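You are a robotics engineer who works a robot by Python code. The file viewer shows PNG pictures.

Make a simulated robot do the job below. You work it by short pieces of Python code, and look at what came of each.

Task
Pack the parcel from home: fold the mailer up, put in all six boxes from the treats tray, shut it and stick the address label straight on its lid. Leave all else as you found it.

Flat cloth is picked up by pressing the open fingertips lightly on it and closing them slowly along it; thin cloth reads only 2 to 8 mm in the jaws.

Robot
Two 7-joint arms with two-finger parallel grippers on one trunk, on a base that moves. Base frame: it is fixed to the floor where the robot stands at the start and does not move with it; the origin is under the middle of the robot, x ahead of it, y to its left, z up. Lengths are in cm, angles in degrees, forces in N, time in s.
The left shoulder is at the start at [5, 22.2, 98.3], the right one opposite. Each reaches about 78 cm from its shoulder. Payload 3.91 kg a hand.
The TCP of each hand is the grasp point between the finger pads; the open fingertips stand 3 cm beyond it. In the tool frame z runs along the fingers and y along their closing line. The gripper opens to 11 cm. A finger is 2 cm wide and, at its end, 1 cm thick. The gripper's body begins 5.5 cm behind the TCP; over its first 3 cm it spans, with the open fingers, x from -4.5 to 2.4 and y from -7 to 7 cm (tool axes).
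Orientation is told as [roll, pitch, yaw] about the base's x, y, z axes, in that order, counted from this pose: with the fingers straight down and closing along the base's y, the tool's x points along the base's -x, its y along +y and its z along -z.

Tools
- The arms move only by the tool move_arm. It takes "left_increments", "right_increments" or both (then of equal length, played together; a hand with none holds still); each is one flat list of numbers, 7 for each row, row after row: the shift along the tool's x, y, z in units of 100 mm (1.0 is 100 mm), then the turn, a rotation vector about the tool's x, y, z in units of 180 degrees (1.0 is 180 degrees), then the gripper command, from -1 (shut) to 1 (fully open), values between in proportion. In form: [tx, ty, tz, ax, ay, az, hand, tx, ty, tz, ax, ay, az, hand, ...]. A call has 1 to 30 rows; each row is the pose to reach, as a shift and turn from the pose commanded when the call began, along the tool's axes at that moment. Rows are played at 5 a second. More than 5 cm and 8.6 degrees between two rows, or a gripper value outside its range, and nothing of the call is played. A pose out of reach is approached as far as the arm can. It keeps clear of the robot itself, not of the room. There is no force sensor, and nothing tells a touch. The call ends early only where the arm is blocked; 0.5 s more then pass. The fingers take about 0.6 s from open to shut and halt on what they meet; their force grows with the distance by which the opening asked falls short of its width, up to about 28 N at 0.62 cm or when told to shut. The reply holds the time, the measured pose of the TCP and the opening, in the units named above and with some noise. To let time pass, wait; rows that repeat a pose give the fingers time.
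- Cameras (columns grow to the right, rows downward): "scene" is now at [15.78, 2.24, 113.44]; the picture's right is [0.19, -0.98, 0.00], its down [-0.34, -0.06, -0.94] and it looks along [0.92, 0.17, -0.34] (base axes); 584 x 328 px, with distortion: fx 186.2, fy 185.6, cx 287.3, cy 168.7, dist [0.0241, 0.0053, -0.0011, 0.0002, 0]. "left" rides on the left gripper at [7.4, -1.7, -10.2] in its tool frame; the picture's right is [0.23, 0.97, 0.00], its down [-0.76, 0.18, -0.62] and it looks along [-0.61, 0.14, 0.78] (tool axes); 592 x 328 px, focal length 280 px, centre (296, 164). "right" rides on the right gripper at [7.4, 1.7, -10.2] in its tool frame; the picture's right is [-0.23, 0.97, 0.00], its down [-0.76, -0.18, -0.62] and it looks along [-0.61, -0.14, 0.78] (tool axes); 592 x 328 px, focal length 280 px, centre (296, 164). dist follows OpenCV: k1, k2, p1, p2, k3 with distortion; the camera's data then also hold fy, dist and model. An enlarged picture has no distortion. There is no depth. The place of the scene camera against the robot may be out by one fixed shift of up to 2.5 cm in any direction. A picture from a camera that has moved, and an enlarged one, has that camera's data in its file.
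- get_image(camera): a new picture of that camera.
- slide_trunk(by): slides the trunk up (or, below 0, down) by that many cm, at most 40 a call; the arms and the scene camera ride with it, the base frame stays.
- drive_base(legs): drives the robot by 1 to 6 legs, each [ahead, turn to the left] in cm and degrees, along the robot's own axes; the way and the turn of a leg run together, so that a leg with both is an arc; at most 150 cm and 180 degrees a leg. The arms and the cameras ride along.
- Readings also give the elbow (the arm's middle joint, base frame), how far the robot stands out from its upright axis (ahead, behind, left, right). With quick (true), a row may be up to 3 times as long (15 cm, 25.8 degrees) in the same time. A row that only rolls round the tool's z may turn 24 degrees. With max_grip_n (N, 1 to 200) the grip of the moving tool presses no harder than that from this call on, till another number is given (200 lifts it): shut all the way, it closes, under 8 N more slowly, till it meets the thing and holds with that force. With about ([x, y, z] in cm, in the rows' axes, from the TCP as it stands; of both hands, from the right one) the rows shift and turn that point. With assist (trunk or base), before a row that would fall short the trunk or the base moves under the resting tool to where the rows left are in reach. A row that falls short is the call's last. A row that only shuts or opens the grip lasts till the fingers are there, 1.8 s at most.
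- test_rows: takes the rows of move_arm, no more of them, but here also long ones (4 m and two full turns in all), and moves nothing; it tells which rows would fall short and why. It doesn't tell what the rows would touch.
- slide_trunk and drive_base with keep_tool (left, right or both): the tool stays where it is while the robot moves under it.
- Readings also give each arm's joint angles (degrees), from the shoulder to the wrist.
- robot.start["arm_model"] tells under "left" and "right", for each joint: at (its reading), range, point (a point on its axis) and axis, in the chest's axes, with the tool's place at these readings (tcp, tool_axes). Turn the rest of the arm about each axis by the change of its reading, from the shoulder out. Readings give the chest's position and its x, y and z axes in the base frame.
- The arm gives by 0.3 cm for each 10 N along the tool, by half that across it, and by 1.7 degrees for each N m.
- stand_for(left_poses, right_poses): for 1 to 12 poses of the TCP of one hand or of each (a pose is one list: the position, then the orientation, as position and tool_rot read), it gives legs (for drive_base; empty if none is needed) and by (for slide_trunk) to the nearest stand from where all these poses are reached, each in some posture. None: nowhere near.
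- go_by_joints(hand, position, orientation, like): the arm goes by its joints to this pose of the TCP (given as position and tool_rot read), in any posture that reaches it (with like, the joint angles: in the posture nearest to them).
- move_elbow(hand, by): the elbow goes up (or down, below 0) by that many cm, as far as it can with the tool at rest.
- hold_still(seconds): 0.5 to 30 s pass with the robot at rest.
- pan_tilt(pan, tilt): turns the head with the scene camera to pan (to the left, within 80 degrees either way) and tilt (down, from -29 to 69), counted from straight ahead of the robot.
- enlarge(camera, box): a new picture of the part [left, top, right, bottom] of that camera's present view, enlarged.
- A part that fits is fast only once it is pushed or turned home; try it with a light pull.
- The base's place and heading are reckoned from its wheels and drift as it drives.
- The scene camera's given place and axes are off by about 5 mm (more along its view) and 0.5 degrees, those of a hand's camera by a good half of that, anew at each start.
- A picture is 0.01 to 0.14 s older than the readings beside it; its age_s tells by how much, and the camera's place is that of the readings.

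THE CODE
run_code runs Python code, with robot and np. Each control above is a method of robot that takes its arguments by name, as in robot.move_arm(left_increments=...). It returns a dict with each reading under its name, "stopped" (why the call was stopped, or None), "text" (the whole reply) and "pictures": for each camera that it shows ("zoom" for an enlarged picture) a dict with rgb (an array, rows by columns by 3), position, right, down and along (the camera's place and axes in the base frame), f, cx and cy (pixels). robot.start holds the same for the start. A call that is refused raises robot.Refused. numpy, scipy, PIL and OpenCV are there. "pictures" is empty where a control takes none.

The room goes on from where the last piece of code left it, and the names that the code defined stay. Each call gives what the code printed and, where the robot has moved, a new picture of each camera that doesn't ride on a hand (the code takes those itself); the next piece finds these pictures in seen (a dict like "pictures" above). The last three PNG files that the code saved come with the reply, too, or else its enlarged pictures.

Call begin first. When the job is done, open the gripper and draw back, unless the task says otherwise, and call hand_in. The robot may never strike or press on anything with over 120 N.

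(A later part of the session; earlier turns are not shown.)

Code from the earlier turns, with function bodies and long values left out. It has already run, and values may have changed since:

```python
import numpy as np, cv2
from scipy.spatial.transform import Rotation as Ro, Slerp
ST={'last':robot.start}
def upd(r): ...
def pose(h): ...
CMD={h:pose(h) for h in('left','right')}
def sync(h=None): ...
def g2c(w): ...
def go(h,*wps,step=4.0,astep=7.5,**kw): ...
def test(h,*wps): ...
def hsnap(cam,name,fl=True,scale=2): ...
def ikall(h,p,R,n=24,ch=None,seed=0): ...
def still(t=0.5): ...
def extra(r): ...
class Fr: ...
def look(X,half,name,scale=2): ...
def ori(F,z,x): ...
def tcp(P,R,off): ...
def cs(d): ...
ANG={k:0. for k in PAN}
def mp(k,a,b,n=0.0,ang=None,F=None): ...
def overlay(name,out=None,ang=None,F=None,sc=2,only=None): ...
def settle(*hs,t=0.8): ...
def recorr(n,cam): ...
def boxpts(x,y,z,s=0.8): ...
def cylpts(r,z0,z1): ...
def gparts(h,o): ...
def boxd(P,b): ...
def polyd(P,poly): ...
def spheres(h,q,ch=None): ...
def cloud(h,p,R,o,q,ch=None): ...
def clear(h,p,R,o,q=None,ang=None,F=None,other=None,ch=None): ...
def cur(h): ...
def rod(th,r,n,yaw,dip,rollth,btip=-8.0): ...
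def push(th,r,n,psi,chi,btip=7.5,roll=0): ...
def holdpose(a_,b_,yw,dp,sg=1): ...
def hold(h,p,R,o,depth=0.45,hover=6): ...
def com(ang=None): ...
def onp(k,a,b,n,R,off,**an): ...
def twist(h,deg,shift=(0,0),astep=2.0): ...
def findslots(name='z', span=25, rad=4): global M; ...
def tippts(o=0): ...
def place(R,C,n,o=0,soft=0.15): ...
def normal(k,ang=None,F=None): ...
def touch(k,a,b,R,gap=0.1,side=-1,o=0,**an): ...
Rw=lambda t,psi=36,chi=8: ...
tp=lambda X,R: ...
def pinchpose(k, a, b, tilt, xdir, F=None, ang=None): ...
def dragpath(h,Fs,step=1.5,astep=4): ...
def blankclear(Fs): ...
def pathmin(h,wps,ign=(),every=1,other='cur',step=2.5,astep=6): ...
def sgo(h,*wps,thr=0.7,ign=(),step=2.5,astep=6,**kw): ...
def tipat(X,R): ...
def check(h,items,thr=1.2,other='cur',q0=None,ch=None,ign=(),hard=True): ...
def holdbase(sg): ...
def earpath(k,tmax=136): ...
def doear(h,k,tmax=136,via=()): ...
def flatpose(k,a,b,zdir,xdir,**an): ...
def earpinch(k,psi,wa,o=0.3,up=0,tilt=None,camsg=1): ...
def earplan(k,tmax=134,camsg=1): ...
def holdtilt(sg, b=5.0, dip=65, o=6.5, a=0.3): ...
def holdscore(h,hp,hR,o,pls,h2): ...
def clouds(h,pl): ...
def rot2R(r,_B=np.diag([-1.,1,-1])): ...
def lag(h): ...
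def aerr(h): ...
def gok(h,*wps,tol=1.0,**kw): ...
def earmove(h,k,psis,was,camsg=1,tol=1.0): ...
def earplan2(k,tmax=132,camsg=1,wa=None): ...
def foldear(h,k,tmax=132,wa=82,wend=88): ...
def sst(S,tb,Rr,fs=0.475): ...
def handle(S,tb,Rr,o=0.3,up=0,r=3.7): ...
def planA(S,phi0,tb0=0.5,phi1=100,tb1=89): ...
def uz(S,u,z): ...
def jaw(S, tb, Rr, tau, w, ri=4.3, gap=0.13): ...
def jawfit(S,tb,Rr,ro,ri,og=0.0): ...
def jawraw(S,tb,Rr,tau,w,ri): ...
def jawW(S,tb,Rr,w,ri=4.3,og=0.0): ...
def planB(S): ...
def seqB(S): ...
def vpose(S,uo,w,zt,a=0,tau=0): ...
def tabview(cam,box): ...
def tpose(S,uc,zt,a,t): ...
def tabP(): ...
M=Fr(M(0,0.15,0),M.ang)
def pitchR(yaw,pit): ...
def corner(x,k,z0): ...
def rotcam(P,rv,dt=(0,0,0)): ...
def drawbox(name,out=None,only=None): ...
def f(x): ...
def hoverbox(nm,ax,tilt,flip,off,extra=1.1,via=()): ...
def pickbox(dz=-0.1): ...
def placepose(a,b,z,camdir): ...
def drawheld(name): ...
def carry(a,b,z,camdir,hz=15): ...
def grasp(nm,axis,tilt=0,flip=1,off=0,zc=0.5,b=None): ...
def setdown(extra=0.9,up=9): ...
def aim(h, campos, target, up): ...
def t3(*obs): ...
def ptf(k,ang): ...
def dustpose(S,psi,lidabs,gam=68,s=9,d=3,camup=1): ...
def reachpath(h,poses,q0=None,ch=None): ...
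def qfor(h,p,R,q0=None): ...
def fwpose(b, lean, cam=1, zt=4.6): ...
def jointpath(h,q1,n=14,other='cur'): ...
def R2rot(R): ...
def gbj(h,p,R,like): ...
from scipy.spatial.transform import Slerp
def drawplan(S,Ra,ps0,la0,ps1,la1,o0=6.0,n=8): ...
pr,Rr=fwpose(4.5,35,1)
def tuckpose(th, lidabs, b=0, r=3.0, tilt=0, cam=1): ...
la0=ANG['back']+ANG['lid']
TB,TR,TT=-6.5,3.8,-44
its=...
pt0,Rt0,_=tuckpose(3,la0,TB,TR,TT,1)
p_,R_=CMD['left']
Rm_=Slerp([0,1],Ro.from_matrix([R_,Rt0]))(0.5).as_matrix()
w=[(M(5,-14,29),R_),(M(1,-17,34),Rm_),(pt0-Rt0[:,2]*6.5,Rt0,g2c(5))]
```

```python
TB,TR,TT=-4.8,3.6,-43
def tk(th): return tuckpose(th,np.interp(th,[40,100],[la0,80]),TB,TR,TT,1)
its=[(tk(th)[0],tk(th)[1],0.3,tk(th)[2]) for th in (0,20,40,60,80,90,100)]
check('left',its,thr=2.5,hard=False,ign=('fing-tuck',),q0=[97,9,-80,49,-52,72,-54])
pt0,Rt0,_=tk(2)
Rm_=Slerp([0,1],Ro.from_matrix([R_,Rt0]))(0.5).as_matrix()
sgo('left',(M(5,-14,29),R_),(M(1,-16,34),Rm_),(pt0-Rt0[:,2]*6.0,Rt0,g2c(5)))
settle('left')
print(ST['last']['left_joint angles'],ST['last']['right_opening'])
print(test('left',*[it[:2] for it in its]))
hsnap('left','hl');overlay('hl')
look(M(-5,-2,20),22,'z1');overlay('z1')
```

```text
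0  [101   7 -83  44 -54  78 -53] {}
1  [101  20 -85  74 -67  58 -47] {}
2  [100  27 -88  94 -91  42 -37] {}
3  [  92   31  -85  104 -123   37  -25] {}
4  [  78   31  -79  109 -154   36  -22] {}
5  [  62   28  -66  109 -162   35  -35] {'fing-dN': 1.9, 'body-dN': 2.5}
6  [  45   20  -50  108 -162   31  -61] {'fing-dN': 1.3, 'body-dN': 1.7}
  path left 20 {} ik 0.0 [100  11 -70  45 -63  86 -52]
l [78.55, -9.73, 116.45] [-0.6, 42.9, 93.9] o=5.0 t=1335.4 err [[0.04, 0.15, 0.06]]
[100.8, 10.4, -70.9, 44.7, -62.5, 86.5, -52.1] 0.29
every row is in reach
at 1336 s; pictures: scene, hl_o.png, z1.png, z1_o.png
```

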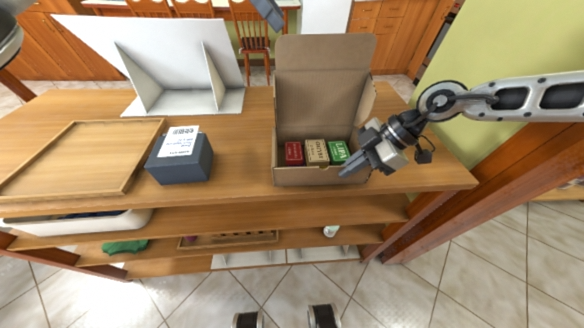

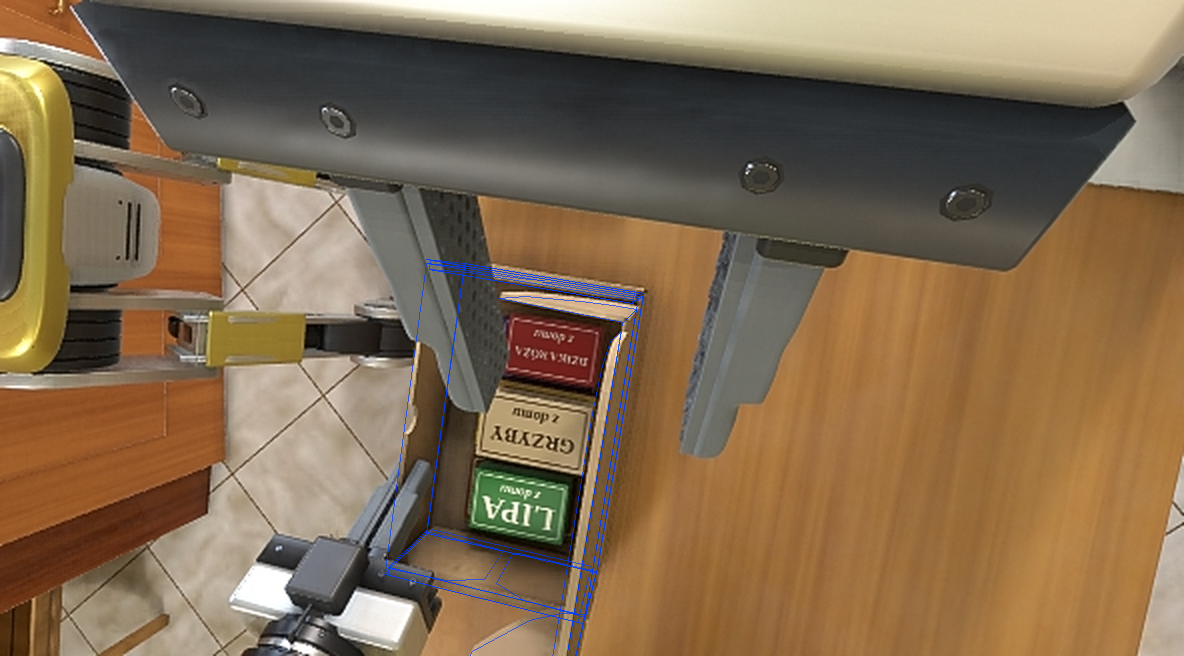

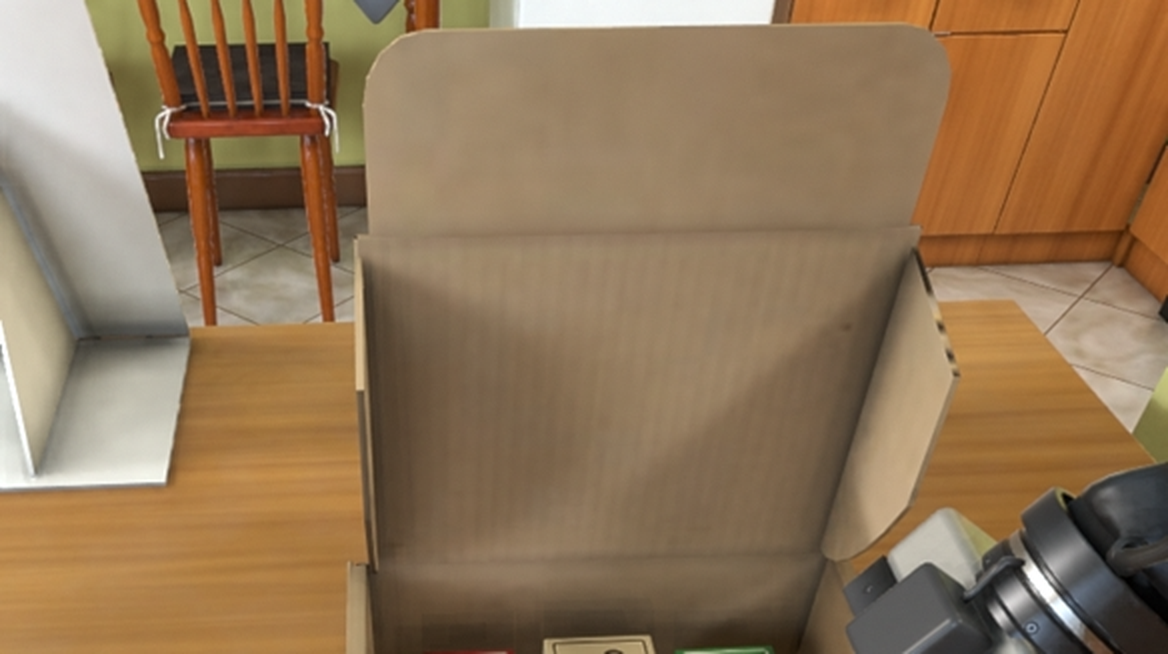

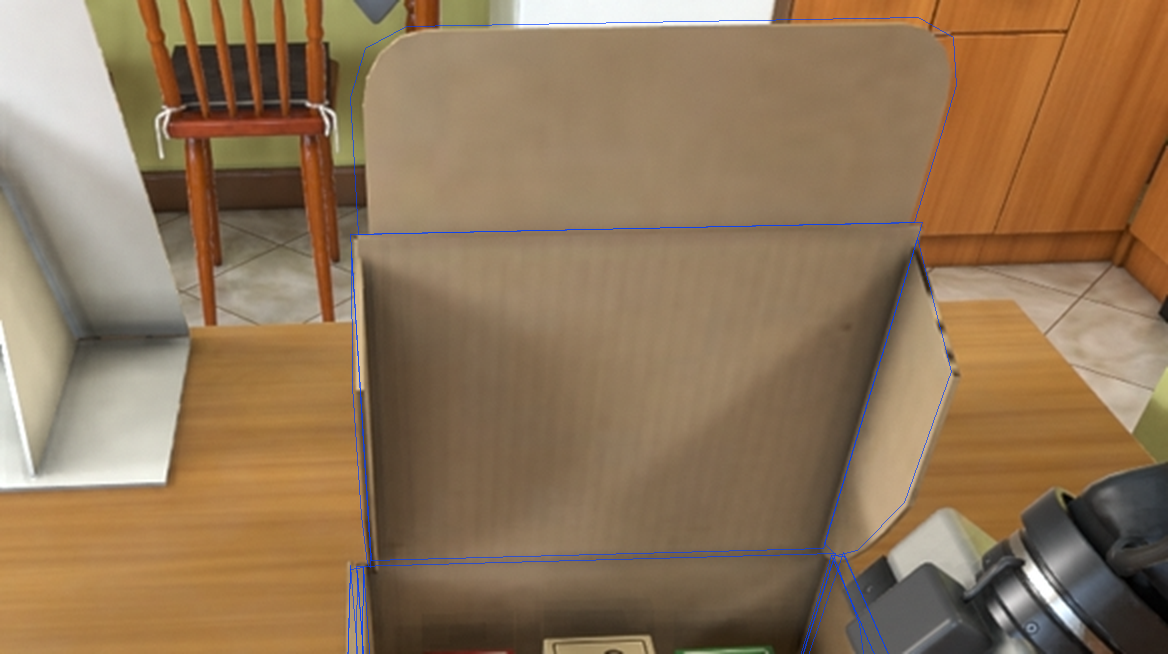

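```python
gok('left',(pt0,Rt0,g2c(3)),step=2)
settle('left')
go('left',(None,None,-1),max_grip_n=20);still(0.5)
print('open',ST['last']['left_opening'],M.R.T@lag('left'),M.R.T@lag('right'))
for lo,hi in ((5,33),(35,63)):
    seq=list(range(lo,hi,3))
    gok('left',*[tk(th)[:2] for th in seq],astep=6)
    print(ST['last']['left_joint angles'],M.R.T@lag('right'),ST['last']['left_opening'])
still(0.5)
A1={**ANG,**tk(seq[-1])[2]}
print(test('left',*[tk(th)[:2] for th in range(66,104,4)]))
hsnap('left','hl');overlay('hl',ang=A1)
look(M(-3,-2,16),22,'z1');overlay('z1',ang=A1)
```

```text
left M [-8.06 -6.68 27.95] lag [-0.12  0.17 -0.02] aerr 0.2 o 2.99
l [79.0, -14.08, 112.02] [-0.9, 43.0, 93.9] o=0.25 t=1339.4 err [[-0.02, 0.01, 0.01]]
open 0.22 [ 0.01 -0.01  0.01] [ 0.01 -0.05  0.13]
   left M [-4.66 -6.71 27.22] lag [0.39 0.14 0.06] aerr 0.4 o 0.24
[96.4, 24.2, -79.8, 86.9, -84.3, 52.4, -41.0] [-0.02 -0.07  0.14] 0.24
   left M [-3.7  -6.63 25.12] lag [ 0.22  0.21 -0.13] aerr 0.2 o 0.24
[91.0, 30.5, -84.1, 105.0, -125.4, 37.7, -24.6] [-0.03 -0.04  0.13] 0.24
every row is in reach
at 1345 s; pictures: scene, hl_o.png, z1.png, z1_o.png
```

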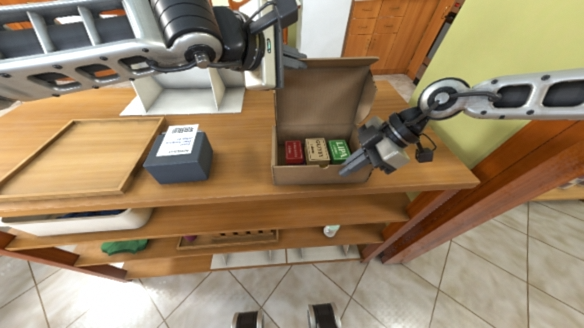

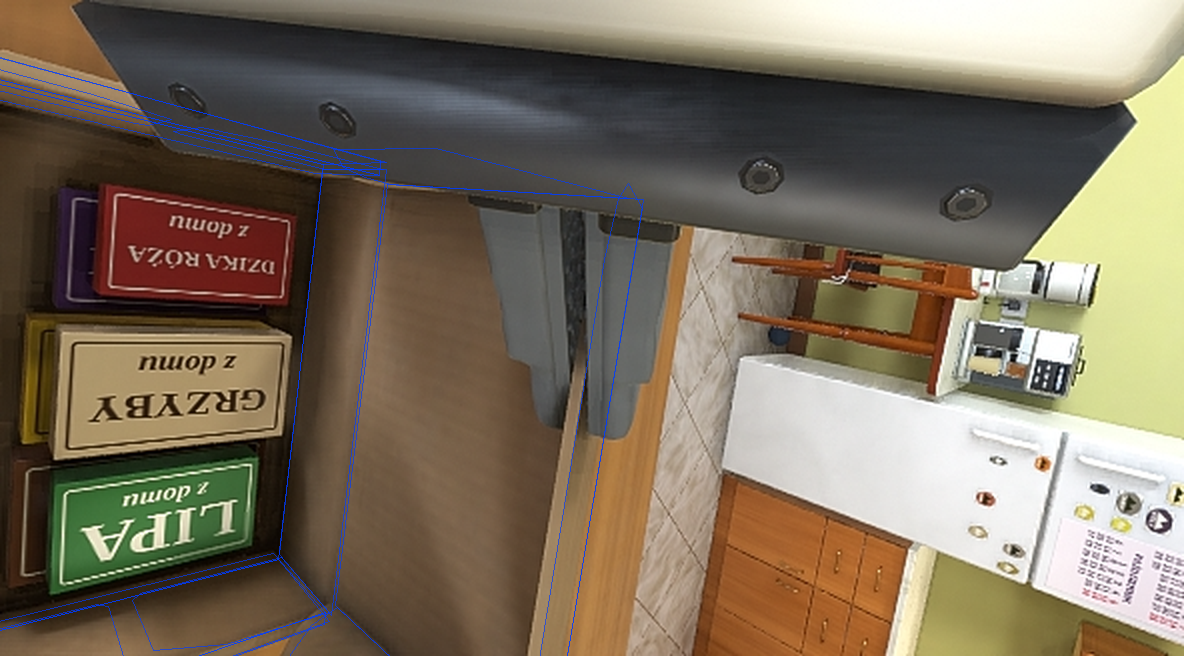

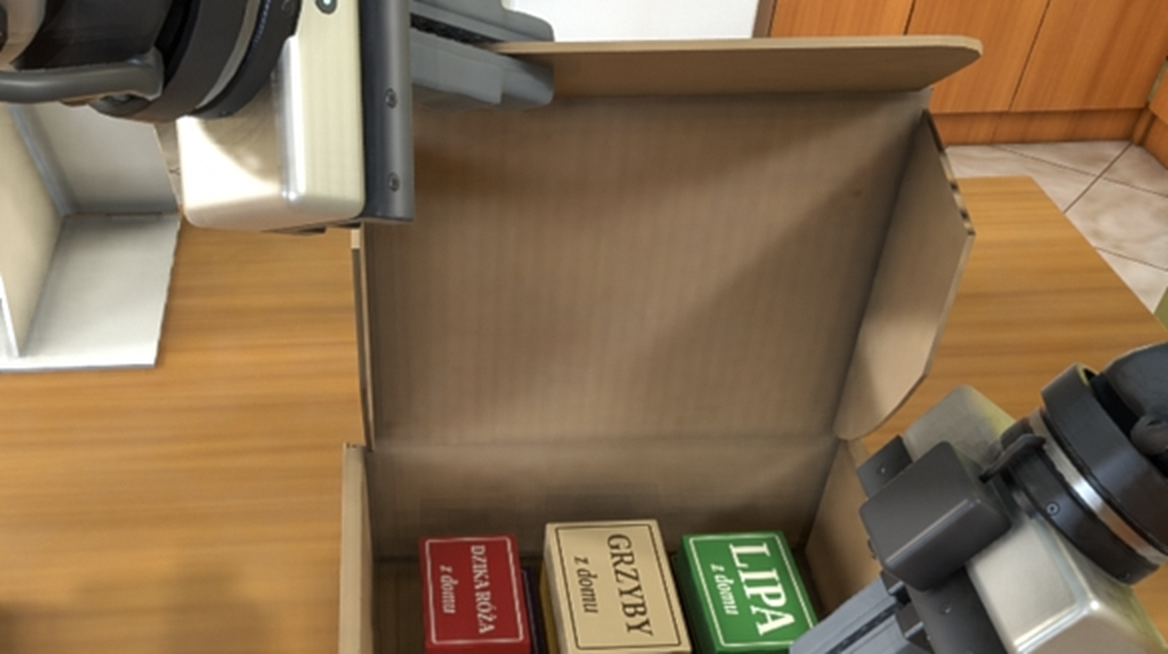

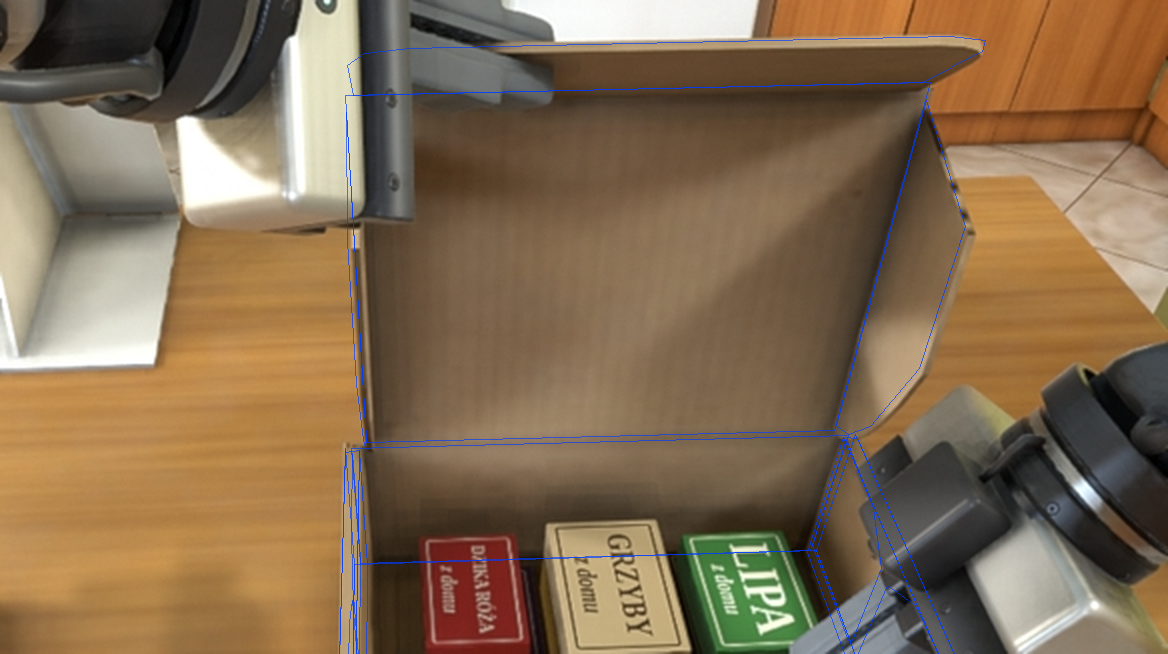

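```python
gok('left',*[tk(th)[:2] for th in list(range(65,100,3))+[100]],astep=6)
print(ST['last']['left_joint angles'],M.R.T@lag('right'),ST['last']['left_opening'])
A1={**ANG,**tk(100)[2]}
look(M(-3,-2,16),22,'z0');overlay('z0',ang=A1)
gok('left',*[tuckpose(th,np.interp(th,[66,100],[89,80]),TB,TR,TT,1)[:2] for th in range(96,65,-5)],astep=6)
still(0.5)
go('left',(None,None,g2c(1.0),3),(None,None,g2c(3.5),3),max_grip_n=200)
p_,R_=CMD['left']
gok('left',(p_-R_[:,2]*6.5,R_),step=2)
settle('left')
ANG['tuck']=64
hsnap('left','hl');overlay('hl')
look(M(-3,-2,16),22,'z1');overlay('z1')
```

```text
left M [-4.28 -6.9  22.03] lag [ 0.1  -0.05  0.07] aerr 0.7 o 0.24
[48.0, 22.5, -53.2, 108.0, -163.6, 31.5, -54.7] [-0.06 -0.08  0.16] 0.24
   left M [-2.52 -6.68 24.56] lag [ 0.12  0.17 -0.07] aerr 0.4 o 0.23
l [73.5, -14.57, 108.63] [-71.3, 16.5, 54.2] o=3.47 t=1352.0 err [[-0.09, -0.2, -0.03]]
   left M [  1.84 -11.32  26.74] lag [ 0.16 -0.04  0.1 ] aerr 0.3 o 3.47
at 1354 s; pictures: scene, hl_o.png, z1.png, z1_o.png
```

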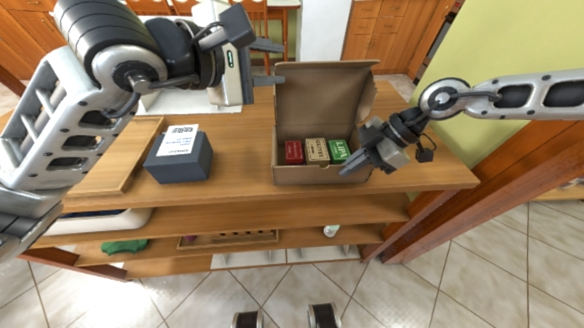

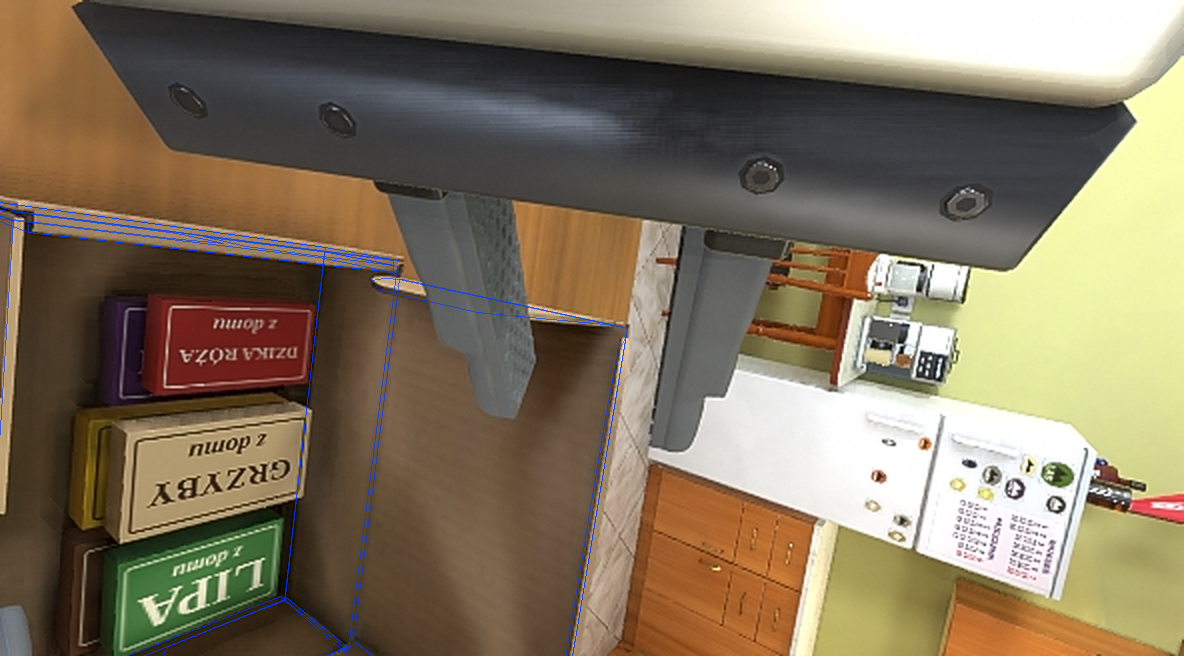

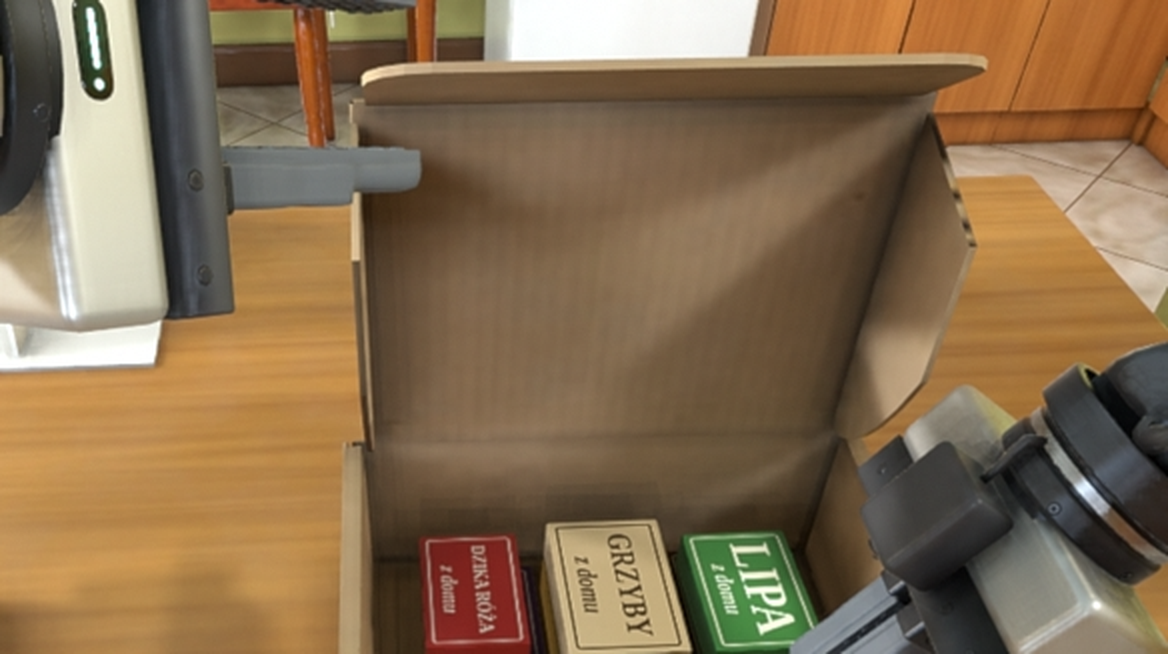

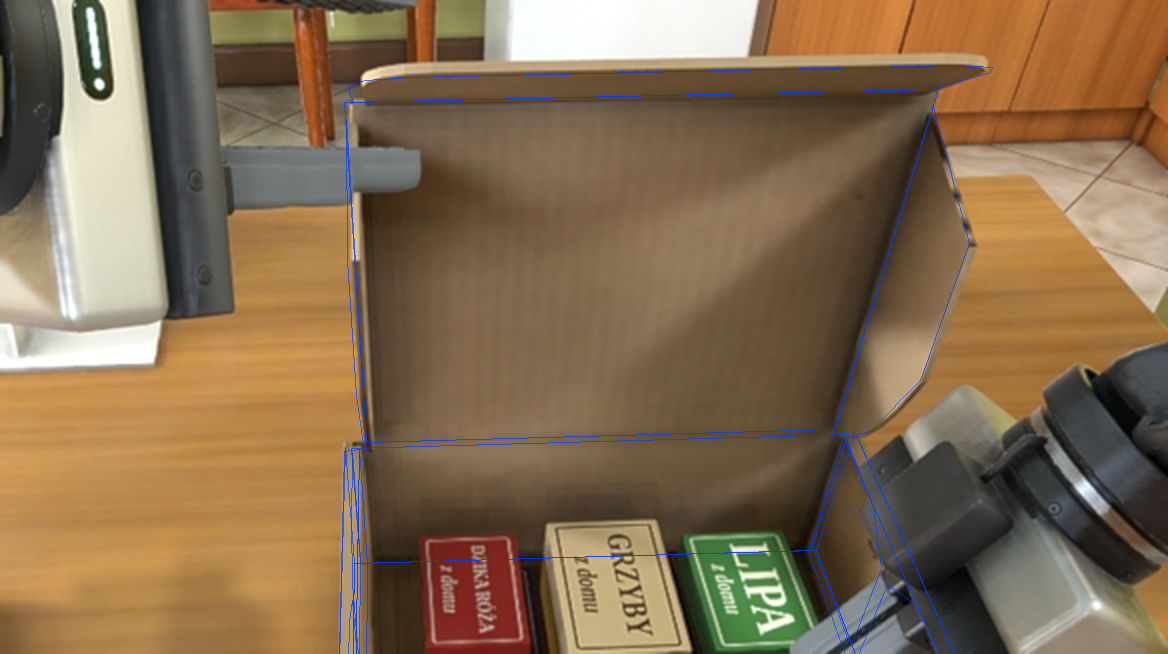

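```python
ANG['tuck']=61.0
RHO=0.2
def lidang(phi,th=None):
    d={'lid':180-phi-ANG['back']}
    if th is not None: d['tuck']=th
    return d
def Q1(phi,b,r1,gap=0): return mp('lid',-(29.3-r1),b,-(0.13+RHO+gap),{**ANG,**lidang(phi)})
def Q2(phi,th,b,r2): return mp('tuck',-(29.3+r2),b,-(0.13+RHO),{**ANG,**lidang(phi,th)})
def Rbeta(beta,cam):
    c,s=cs(beta);return ori(M,[-c,0,-s],[0,cam,0])
def one(phi,beta,o,b,cam,r1=3.8,gap=0,th=None):
    R=Rbeta(beta,cam);c,s=cs(beta);ch=M.R@np.array([s,0,-c])
    return Q1(phi,b,r1,gap)+ch*(o/2+RHO)-R[:,2]*(3-RHO),R,o,lidang(phi,th)
def two(phi,th,b,cam,r1=3.8,r2=3.8):
    A_,B_=Q1(phi,b,r1),Q2(phi,th,b,r2);d=M.R.T@(B_-A_)
    beta=90+np.degrees(np.arctan2(d[2],d[0]))
    return one(phi,beta,np.linalg.norm(d)-2*RHO,b,cam,r1,0,max(th,ANG['tuck'])),beta
def spinepose(S,a,lean,o,inset=0.55):
    sg=1 if S=='P' else -1;c,s=cs(lean);R=ori(M,[0,-sg*s,-c],[0,sg*c,-sg*s])
    return tcp(M(a,sg*11.925,7.46),R,[-1+inset,0,3]),R
for h,S,b,hh in (('left','P',-2,'right'),('right','N',2,'left')):
    ps_,Rs_=spinepose(S,-1,32,5)
    qs=ikall(hh,ps_,Rs_,n=8)[0][1];oth=cloud(hh,ps_,Rs_,5,qs);print('holder',hh,qs.round())
    for cam in (1,-1):
        its=[one(91,88,11,b,cam),one(70,90,11,b,cam),one(50,96,11,b,cam),one(36,104,11,b,cam),two(36,40,b,cam)[0],two(36,70,b,cam)[0],two(34,108,b,cam)[0],two(19,108,b,cam)[0],one(0,60,9,b,cam,th=90)]
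        sol=ikall(h,*its[4][:2],n=12)
        print(h,'cam',cam)
        if sol: check(h,its,thr=1.5,other=oth,hard=False,q0=sol[0][1],ign=('fing-lid',))
print([round(two(36,t,0,1)[0][2],2) for t in (40,61,80,90,100,108)],[round(two(36,t,0,1)[1]) for t in (40,61,80,90,100,108)])
for phi in (36,30,26,24,22,19):print(phi,M.inv(mp('tuck',-35.8,0,-0.13,{**ANG,**lidang(phi,108)})).round(2),M.inv(mp('tuck',-35.8,0,-0.13,{**ANG,**lidang(phi,104)})).round(2))
```

```text
holder right [ 89.  60. -94.  87. -61.  70. 113.]
left cam 1
0  [ 108  -14 -101   41  -69   92  -38] {'fing-tuck': 0.1, 'body-tuck': 1.0}
1  [110  -9 -99  56 -67  91 -29] {'fing-tuck': 1.3}
2  [108  -7 -99  61 -63  92 -25] {}
3  [105  -9 -98  58 -60  96 -27] {}
4  [103 -13 -99  46 -60 100 -33] {'fing-tuck': 1.3}
5  [ 107   -6 -100   67  -69   86  -22] {'fing-tuck': -0.0}
6  [ 112   -3 -105   87  -87   74   -3] {'fing-tuck': -0.0}
7  [ 112   -5 -111  100 -107   72   18] {'fing-front': 0.7, 'fing-tuck': -0.0}
8  [ 108   -6 -113  102 -108   71   21] {}
left cam -1
0  [ 113  -16 -112   41  -56   88  140] {'fing-tuck': 0.1, 'body-tuck': 1.0}
1  [ 116  -11 -111   56  -54   85  148] {'fing-tuck': 1.3}
2  [ 115   -9 -110   61  -51   86  151] {}
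3  [ 112  -10 -109   58  -47   90  149] {}
4  [ 108  -14 -110   46  -47   95  143] {'fing-tuck': 1.3}
5  [ 115   -8 -112   67  -56   79  154] {'fing-tuck': -0.0}
6  [ 132  -12 -126   87  -61   53  170] {'fing-tuck': -0.0}
7 IKERR 4.0 [ 143  -21 -138   96  -54   32  170] {'fing-front': 0.7, 'fing-tuck': -0.0}
8 IKERR 4.5 [ 137  -21 -138   97  -54   32  170] {}
holder left [  99.   27. -110.   83.  -55.   52.  130.]
right cam 1
0  [ 116   28 -109   81  -68   86  142] {'fing-tuck': 0.1, 'body-tuck': 1.0}
1  [ 118   31 -109   91  -67   86  148] {'fing-tuck': 1.3}
2  [ 117   32 -109   95  -63   88  149] {}
3  [ 114   32 -109   92  -58   91  148] {}
4  [ 112   29 -109   84  -57   94  144] {'fing-tuck': 1.3}
5  [ 115   34 -110   99  -69   82  153] {'fing-tuck': -0.0}
6  [ 109   41 -102  118  -97   80  170] {'fing-tuck': -0.0}
7  [  68   41  -69  131 -135  101  170] {'fing-front': 0.7, 'fing-tuck': -0.0}
8  [  59   41  -68  133 -138  102  170] {}
right cam -1
0  [ 118   27 -112   81  114  -85  141] {'fing-tuck': 0.1, 'body-tuck': 1.0}
1  [ 120   30 -112   91  116  -84  147] {'fing-tuck': 1.3}
2  [ 119   32 -112   95  119  -86  148] {}
3  [ 116   31 -112   92  124  -89  147] {}
4  [ 114   28 -112   84  125  -92  143] {'fing-tuck': 1.3}
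5  [ 118   33 -113   99  113  -80  152] {'fing-tuck': -0.0}
6  [ 109   41 -102  118   83  -80  170] {'fing-tuck': -0.0}
7  [  68   41  -69  131   45 -101  170] {'fing-front': 0.7, 'fing-tuck': -0.0}
8  [  59   41  -68  133   42 -102  170] {}
[np.float64(6.97), np.float64(6.48), np.float64(5.85), np.float64(5.44), np.float64(4.99), np.float64(4.6)] [106, 96, 86, 81, 76, 72]
36 [ 6.35  0.   10.  ] [ 6.78  0.   10.16]
30 [ 6.53 -0.    8.52] [ 6.97 -0.    8.64]
26 [ 6.57 -0.    7.53] [7.02 0.   7.62]
24 [ 6.56 -0.    7.04] [7.01 0.   7.11]
22 [6.54 0.   6.54] [ 6.99 -0.    6.6 ]
19 [6.46 0.   5.8 ] [ 6.92 -0.    5.84]
at 1354 s; pictures: none, as the robot has not moved
```

```python
go('right',(None,None,g2c(2.4),3),max_grip_n=200)
gok('right',(pr-Rr[:,2]*7,Rr),step=2)
ps_,Rs_=spinepose('P',0.5,32,4)
sgo('right',(M(7.5,17,14),Rr),(ps_+M.R@np.array([0,2.0,2.5]),Rs_,g2c(4)),thr=0.9)
BB=-3.0
p0,R0_,o0,_=one(91,88,11,BB,1,r1=3.6,gap=1.3)
p_,R_=CMD['left']
Rm_=Slerp([0,1],Ro.from_matrix([R_,R0_]))(0.5).as_matrix()
w=[(M(3,-11,31),Rm_,1),(p0+[0,0,9.5]+M.R@np.array([3,0,0]),Rbeta(75,1),1)]
print(pathmin('left',w));print(test('left',*w,(p0+[0,0,6],R0_),(p0,R0_)))
settle('right')
hsnap('right','hr');overlay('hr')
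look(M(0,0,12),22,'z1');overlay('z1')
```

```text
r [64.43, -28.04, 91.03] [0.0, -35.1, 94.4] o=2.38 t=1355.0 err [[0.0, 0.04, 0.12]]
   right M [ 7.56 10.47 12.97] lag [0.01 0.23 0.18] aerr 0.2 o 2.38
  path right 6 {} ik 0.0 [ 108   62 -115   90  -51   68  109]
r [72.19, -37.45, 96.21] [0.0, -32.4, 94.8] o=3.97 t=1357.9 err [[-0.08, -0.16, -0.09]]
({}, np.float64(0.0), array([  99.55,  -12.28,  -57.49,   56.15, -114.54,  113.45,  -30.76]), 12)
every row is in reach
at 1359 s; pictures: scene, hr_o.png, z1.png, z1_o.png
```

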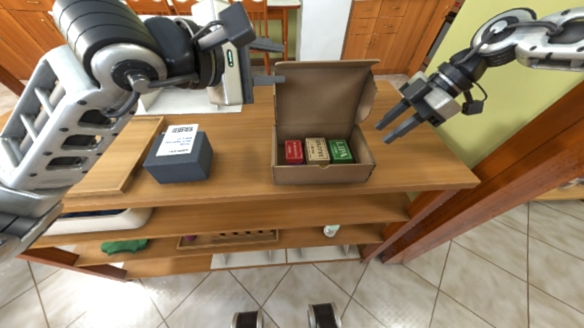

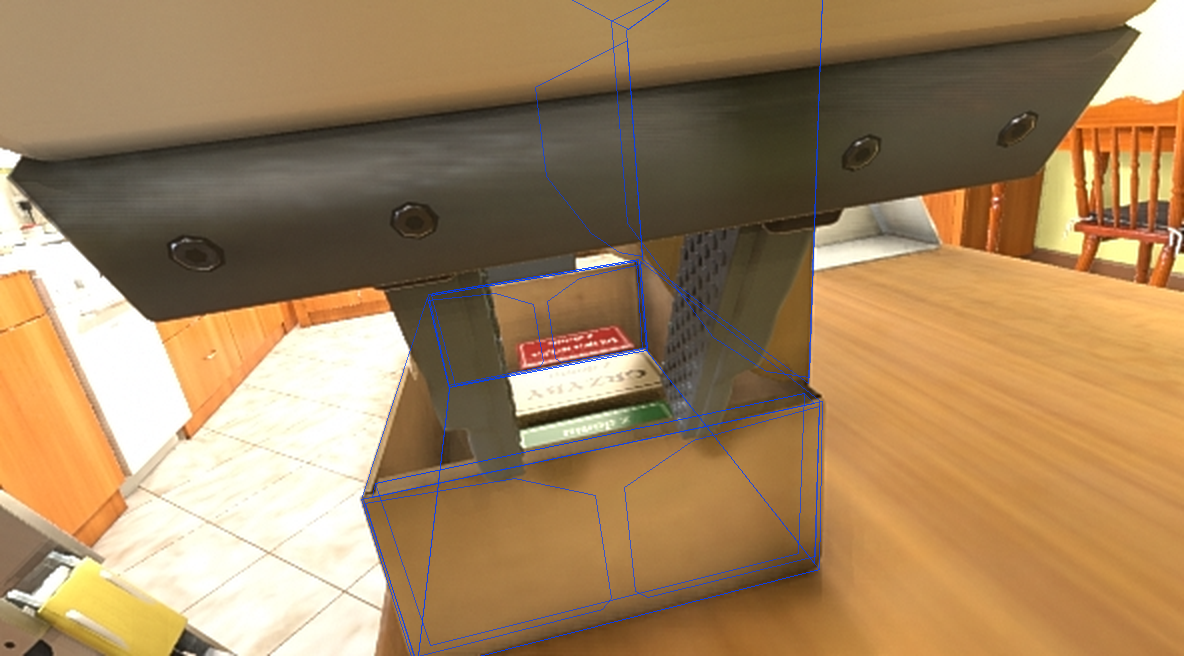

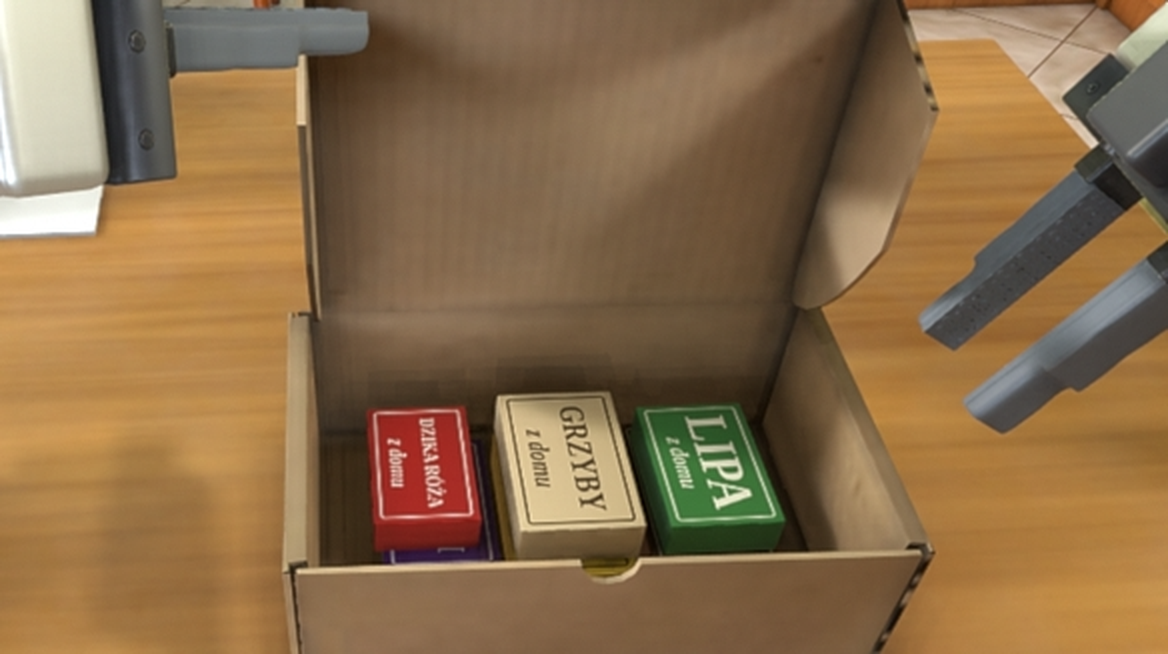

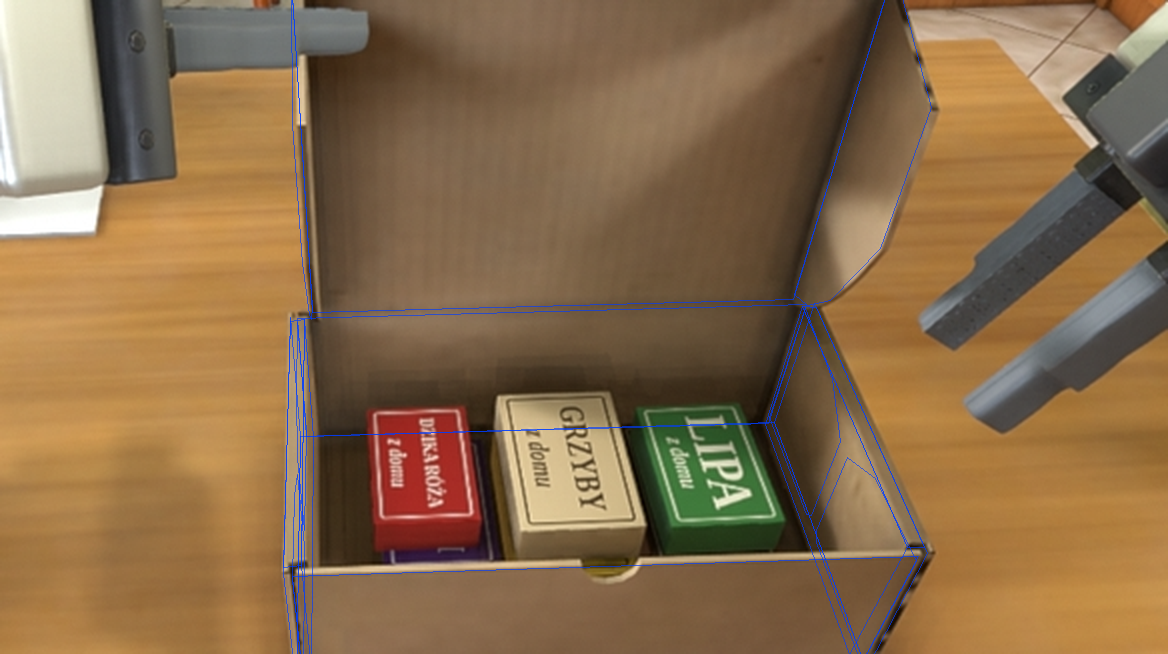

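```python
sgo('left',*w)
sgo('left',(p0+[0,0,6],R0_))
print(ST['last']['left_joint angles'],ST['last']['chest position'])
gok('right',(ps_+[0,0,0.9],Rs_),step=1.5)
settle('left','right')
print(M.R.T@lag('left'),M.R.T@lag('right'))
hsnap('left','hl');overlay('hl')
look(M(0,8,9),12,'z1');overlay('z1')
```

```text
path left 12 {} ik 0.0 [ 100  -12  -57   56 -115  113  -31]
l [71.98, -18.63, 114.58] [-14.5, 0.0, 94.8] o=10.99 t=1361.5 err [[0.05, -0.27, -0.1]]
  path left 3 {} ik 0.0 [107 -22 -76  22 -92 106 -48]
l [74.83, -18.26, 110.93] [-1.5, -0.3, 94.7] o=10.99 t=1362.6 err [[-0.09, -0.14, -0.25]]
[107.3, -22.5, -76.9, 20.0, -91.6, 106.1, -48.5] [22.22, -15.94, 113.08]
   right M [ 0.39 13.93 10.59] lag [-0.11  0.03 -0.08] aerr 0.2 o 3.97
[0. 0. 0.] [0. 0. 0.]
at 1364 s; pictures: scene, hl_o.png, z1.png, z1_o.png
```

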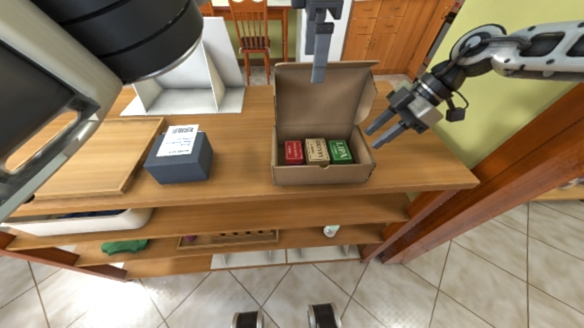

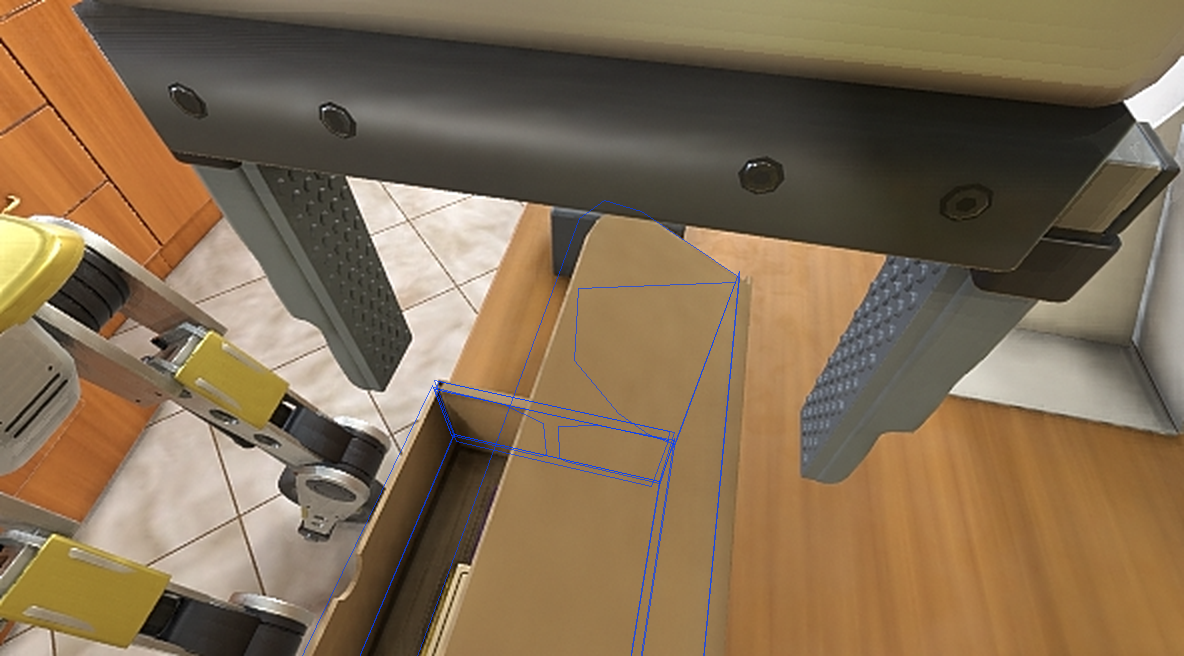

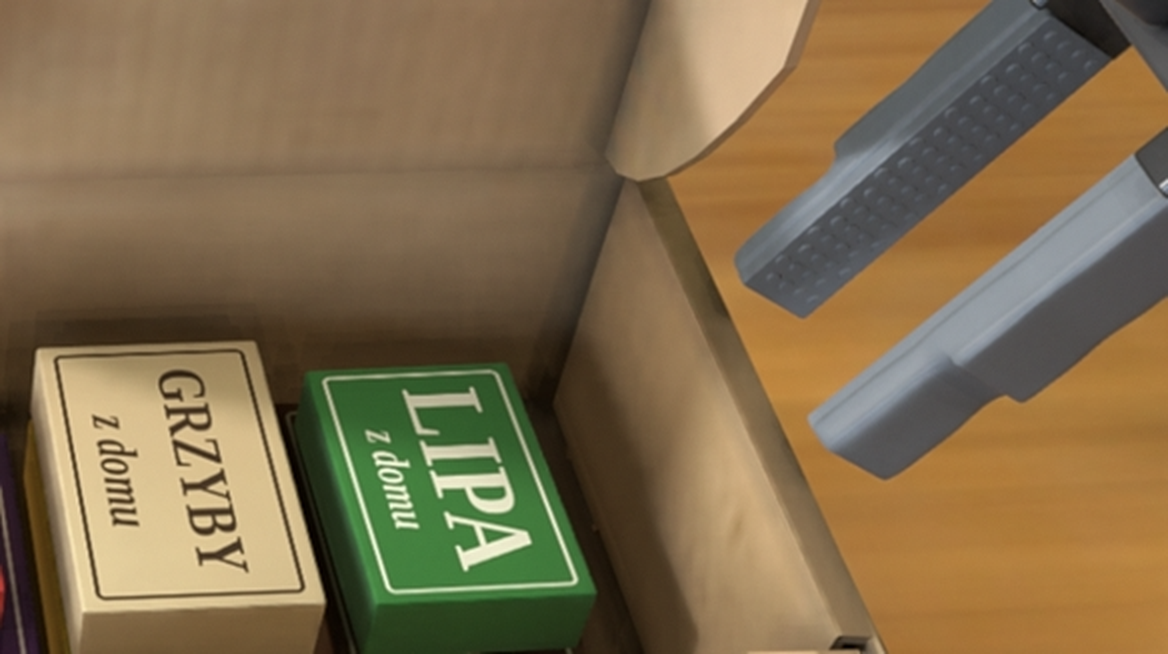

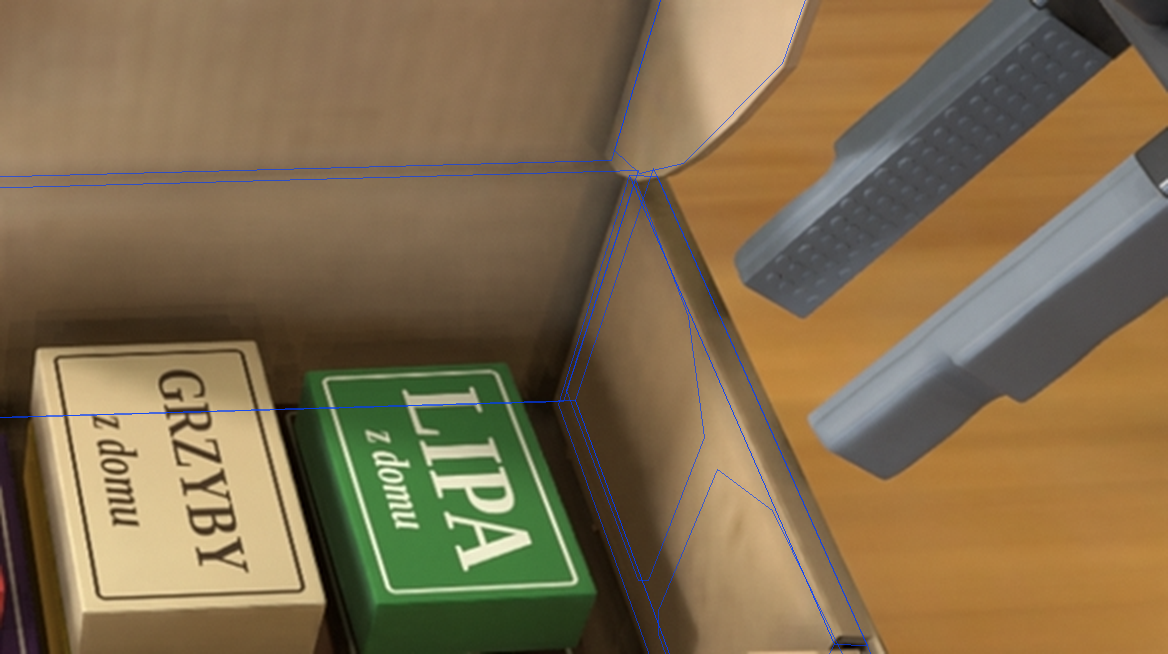

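```python
r=upd(robot.slide_trunk(by=5,keep_tool='both'));print(r['stopped'],extra(r))
sync('left');sync('right')
print(ST['last']['left_joint angles'],ST['last']['right_joint angles'],ST['last']['chest position'])
gok('left',(p0+[0,0,6],R0_),(p0,R0_),step=2)
gok('right',(ps_+[0,0,0.9],Rs_,None,2))
settle('left','right')
ps2=ps_+M.R@np.array([0,0.05,0])
go('right',(ps2+[0,0,0.3],Rs_,None,2),(ps2-[0,0,0.35],Rs_,None,4),quiet=True);still(0.6)
print('right lag',M.R.T@lag('right'),'height',pose('right')[0][2]-ps2[2])
print(ST['last']['left_joint angles'])
hsnap('left','hl');overlay('hl')
hsnap('right','hr');overlay('hr')
look(M(0,8,9),12,'z1')
```

```text
None 
[100.6, -16.2, -78.8, 34.4, -92.4, 102.1, -41.2] [100.8, 58.3, -119.1, 89.3, -51.2, 57.2, 106.2] [22.31, -15.89, 117.87]
   left M [-3.64 -3.03 21.06] lag [ 0.02 -0.03 -0.09] aerr 0.4 o 10.99
   right M [ 0.43 13.99 10.75] lag [-0.07  0.1   0.08] aerr 0.2 o 3.97
right lag [0.16 0.02 0.08] height -0.26568061956433553
[94.0, -12.4, -81.4, 42.9, -94.2, 96.8, -37.1]
at 1371 s; pictures: scene, hr.png, hr_o.png, z1.png
```

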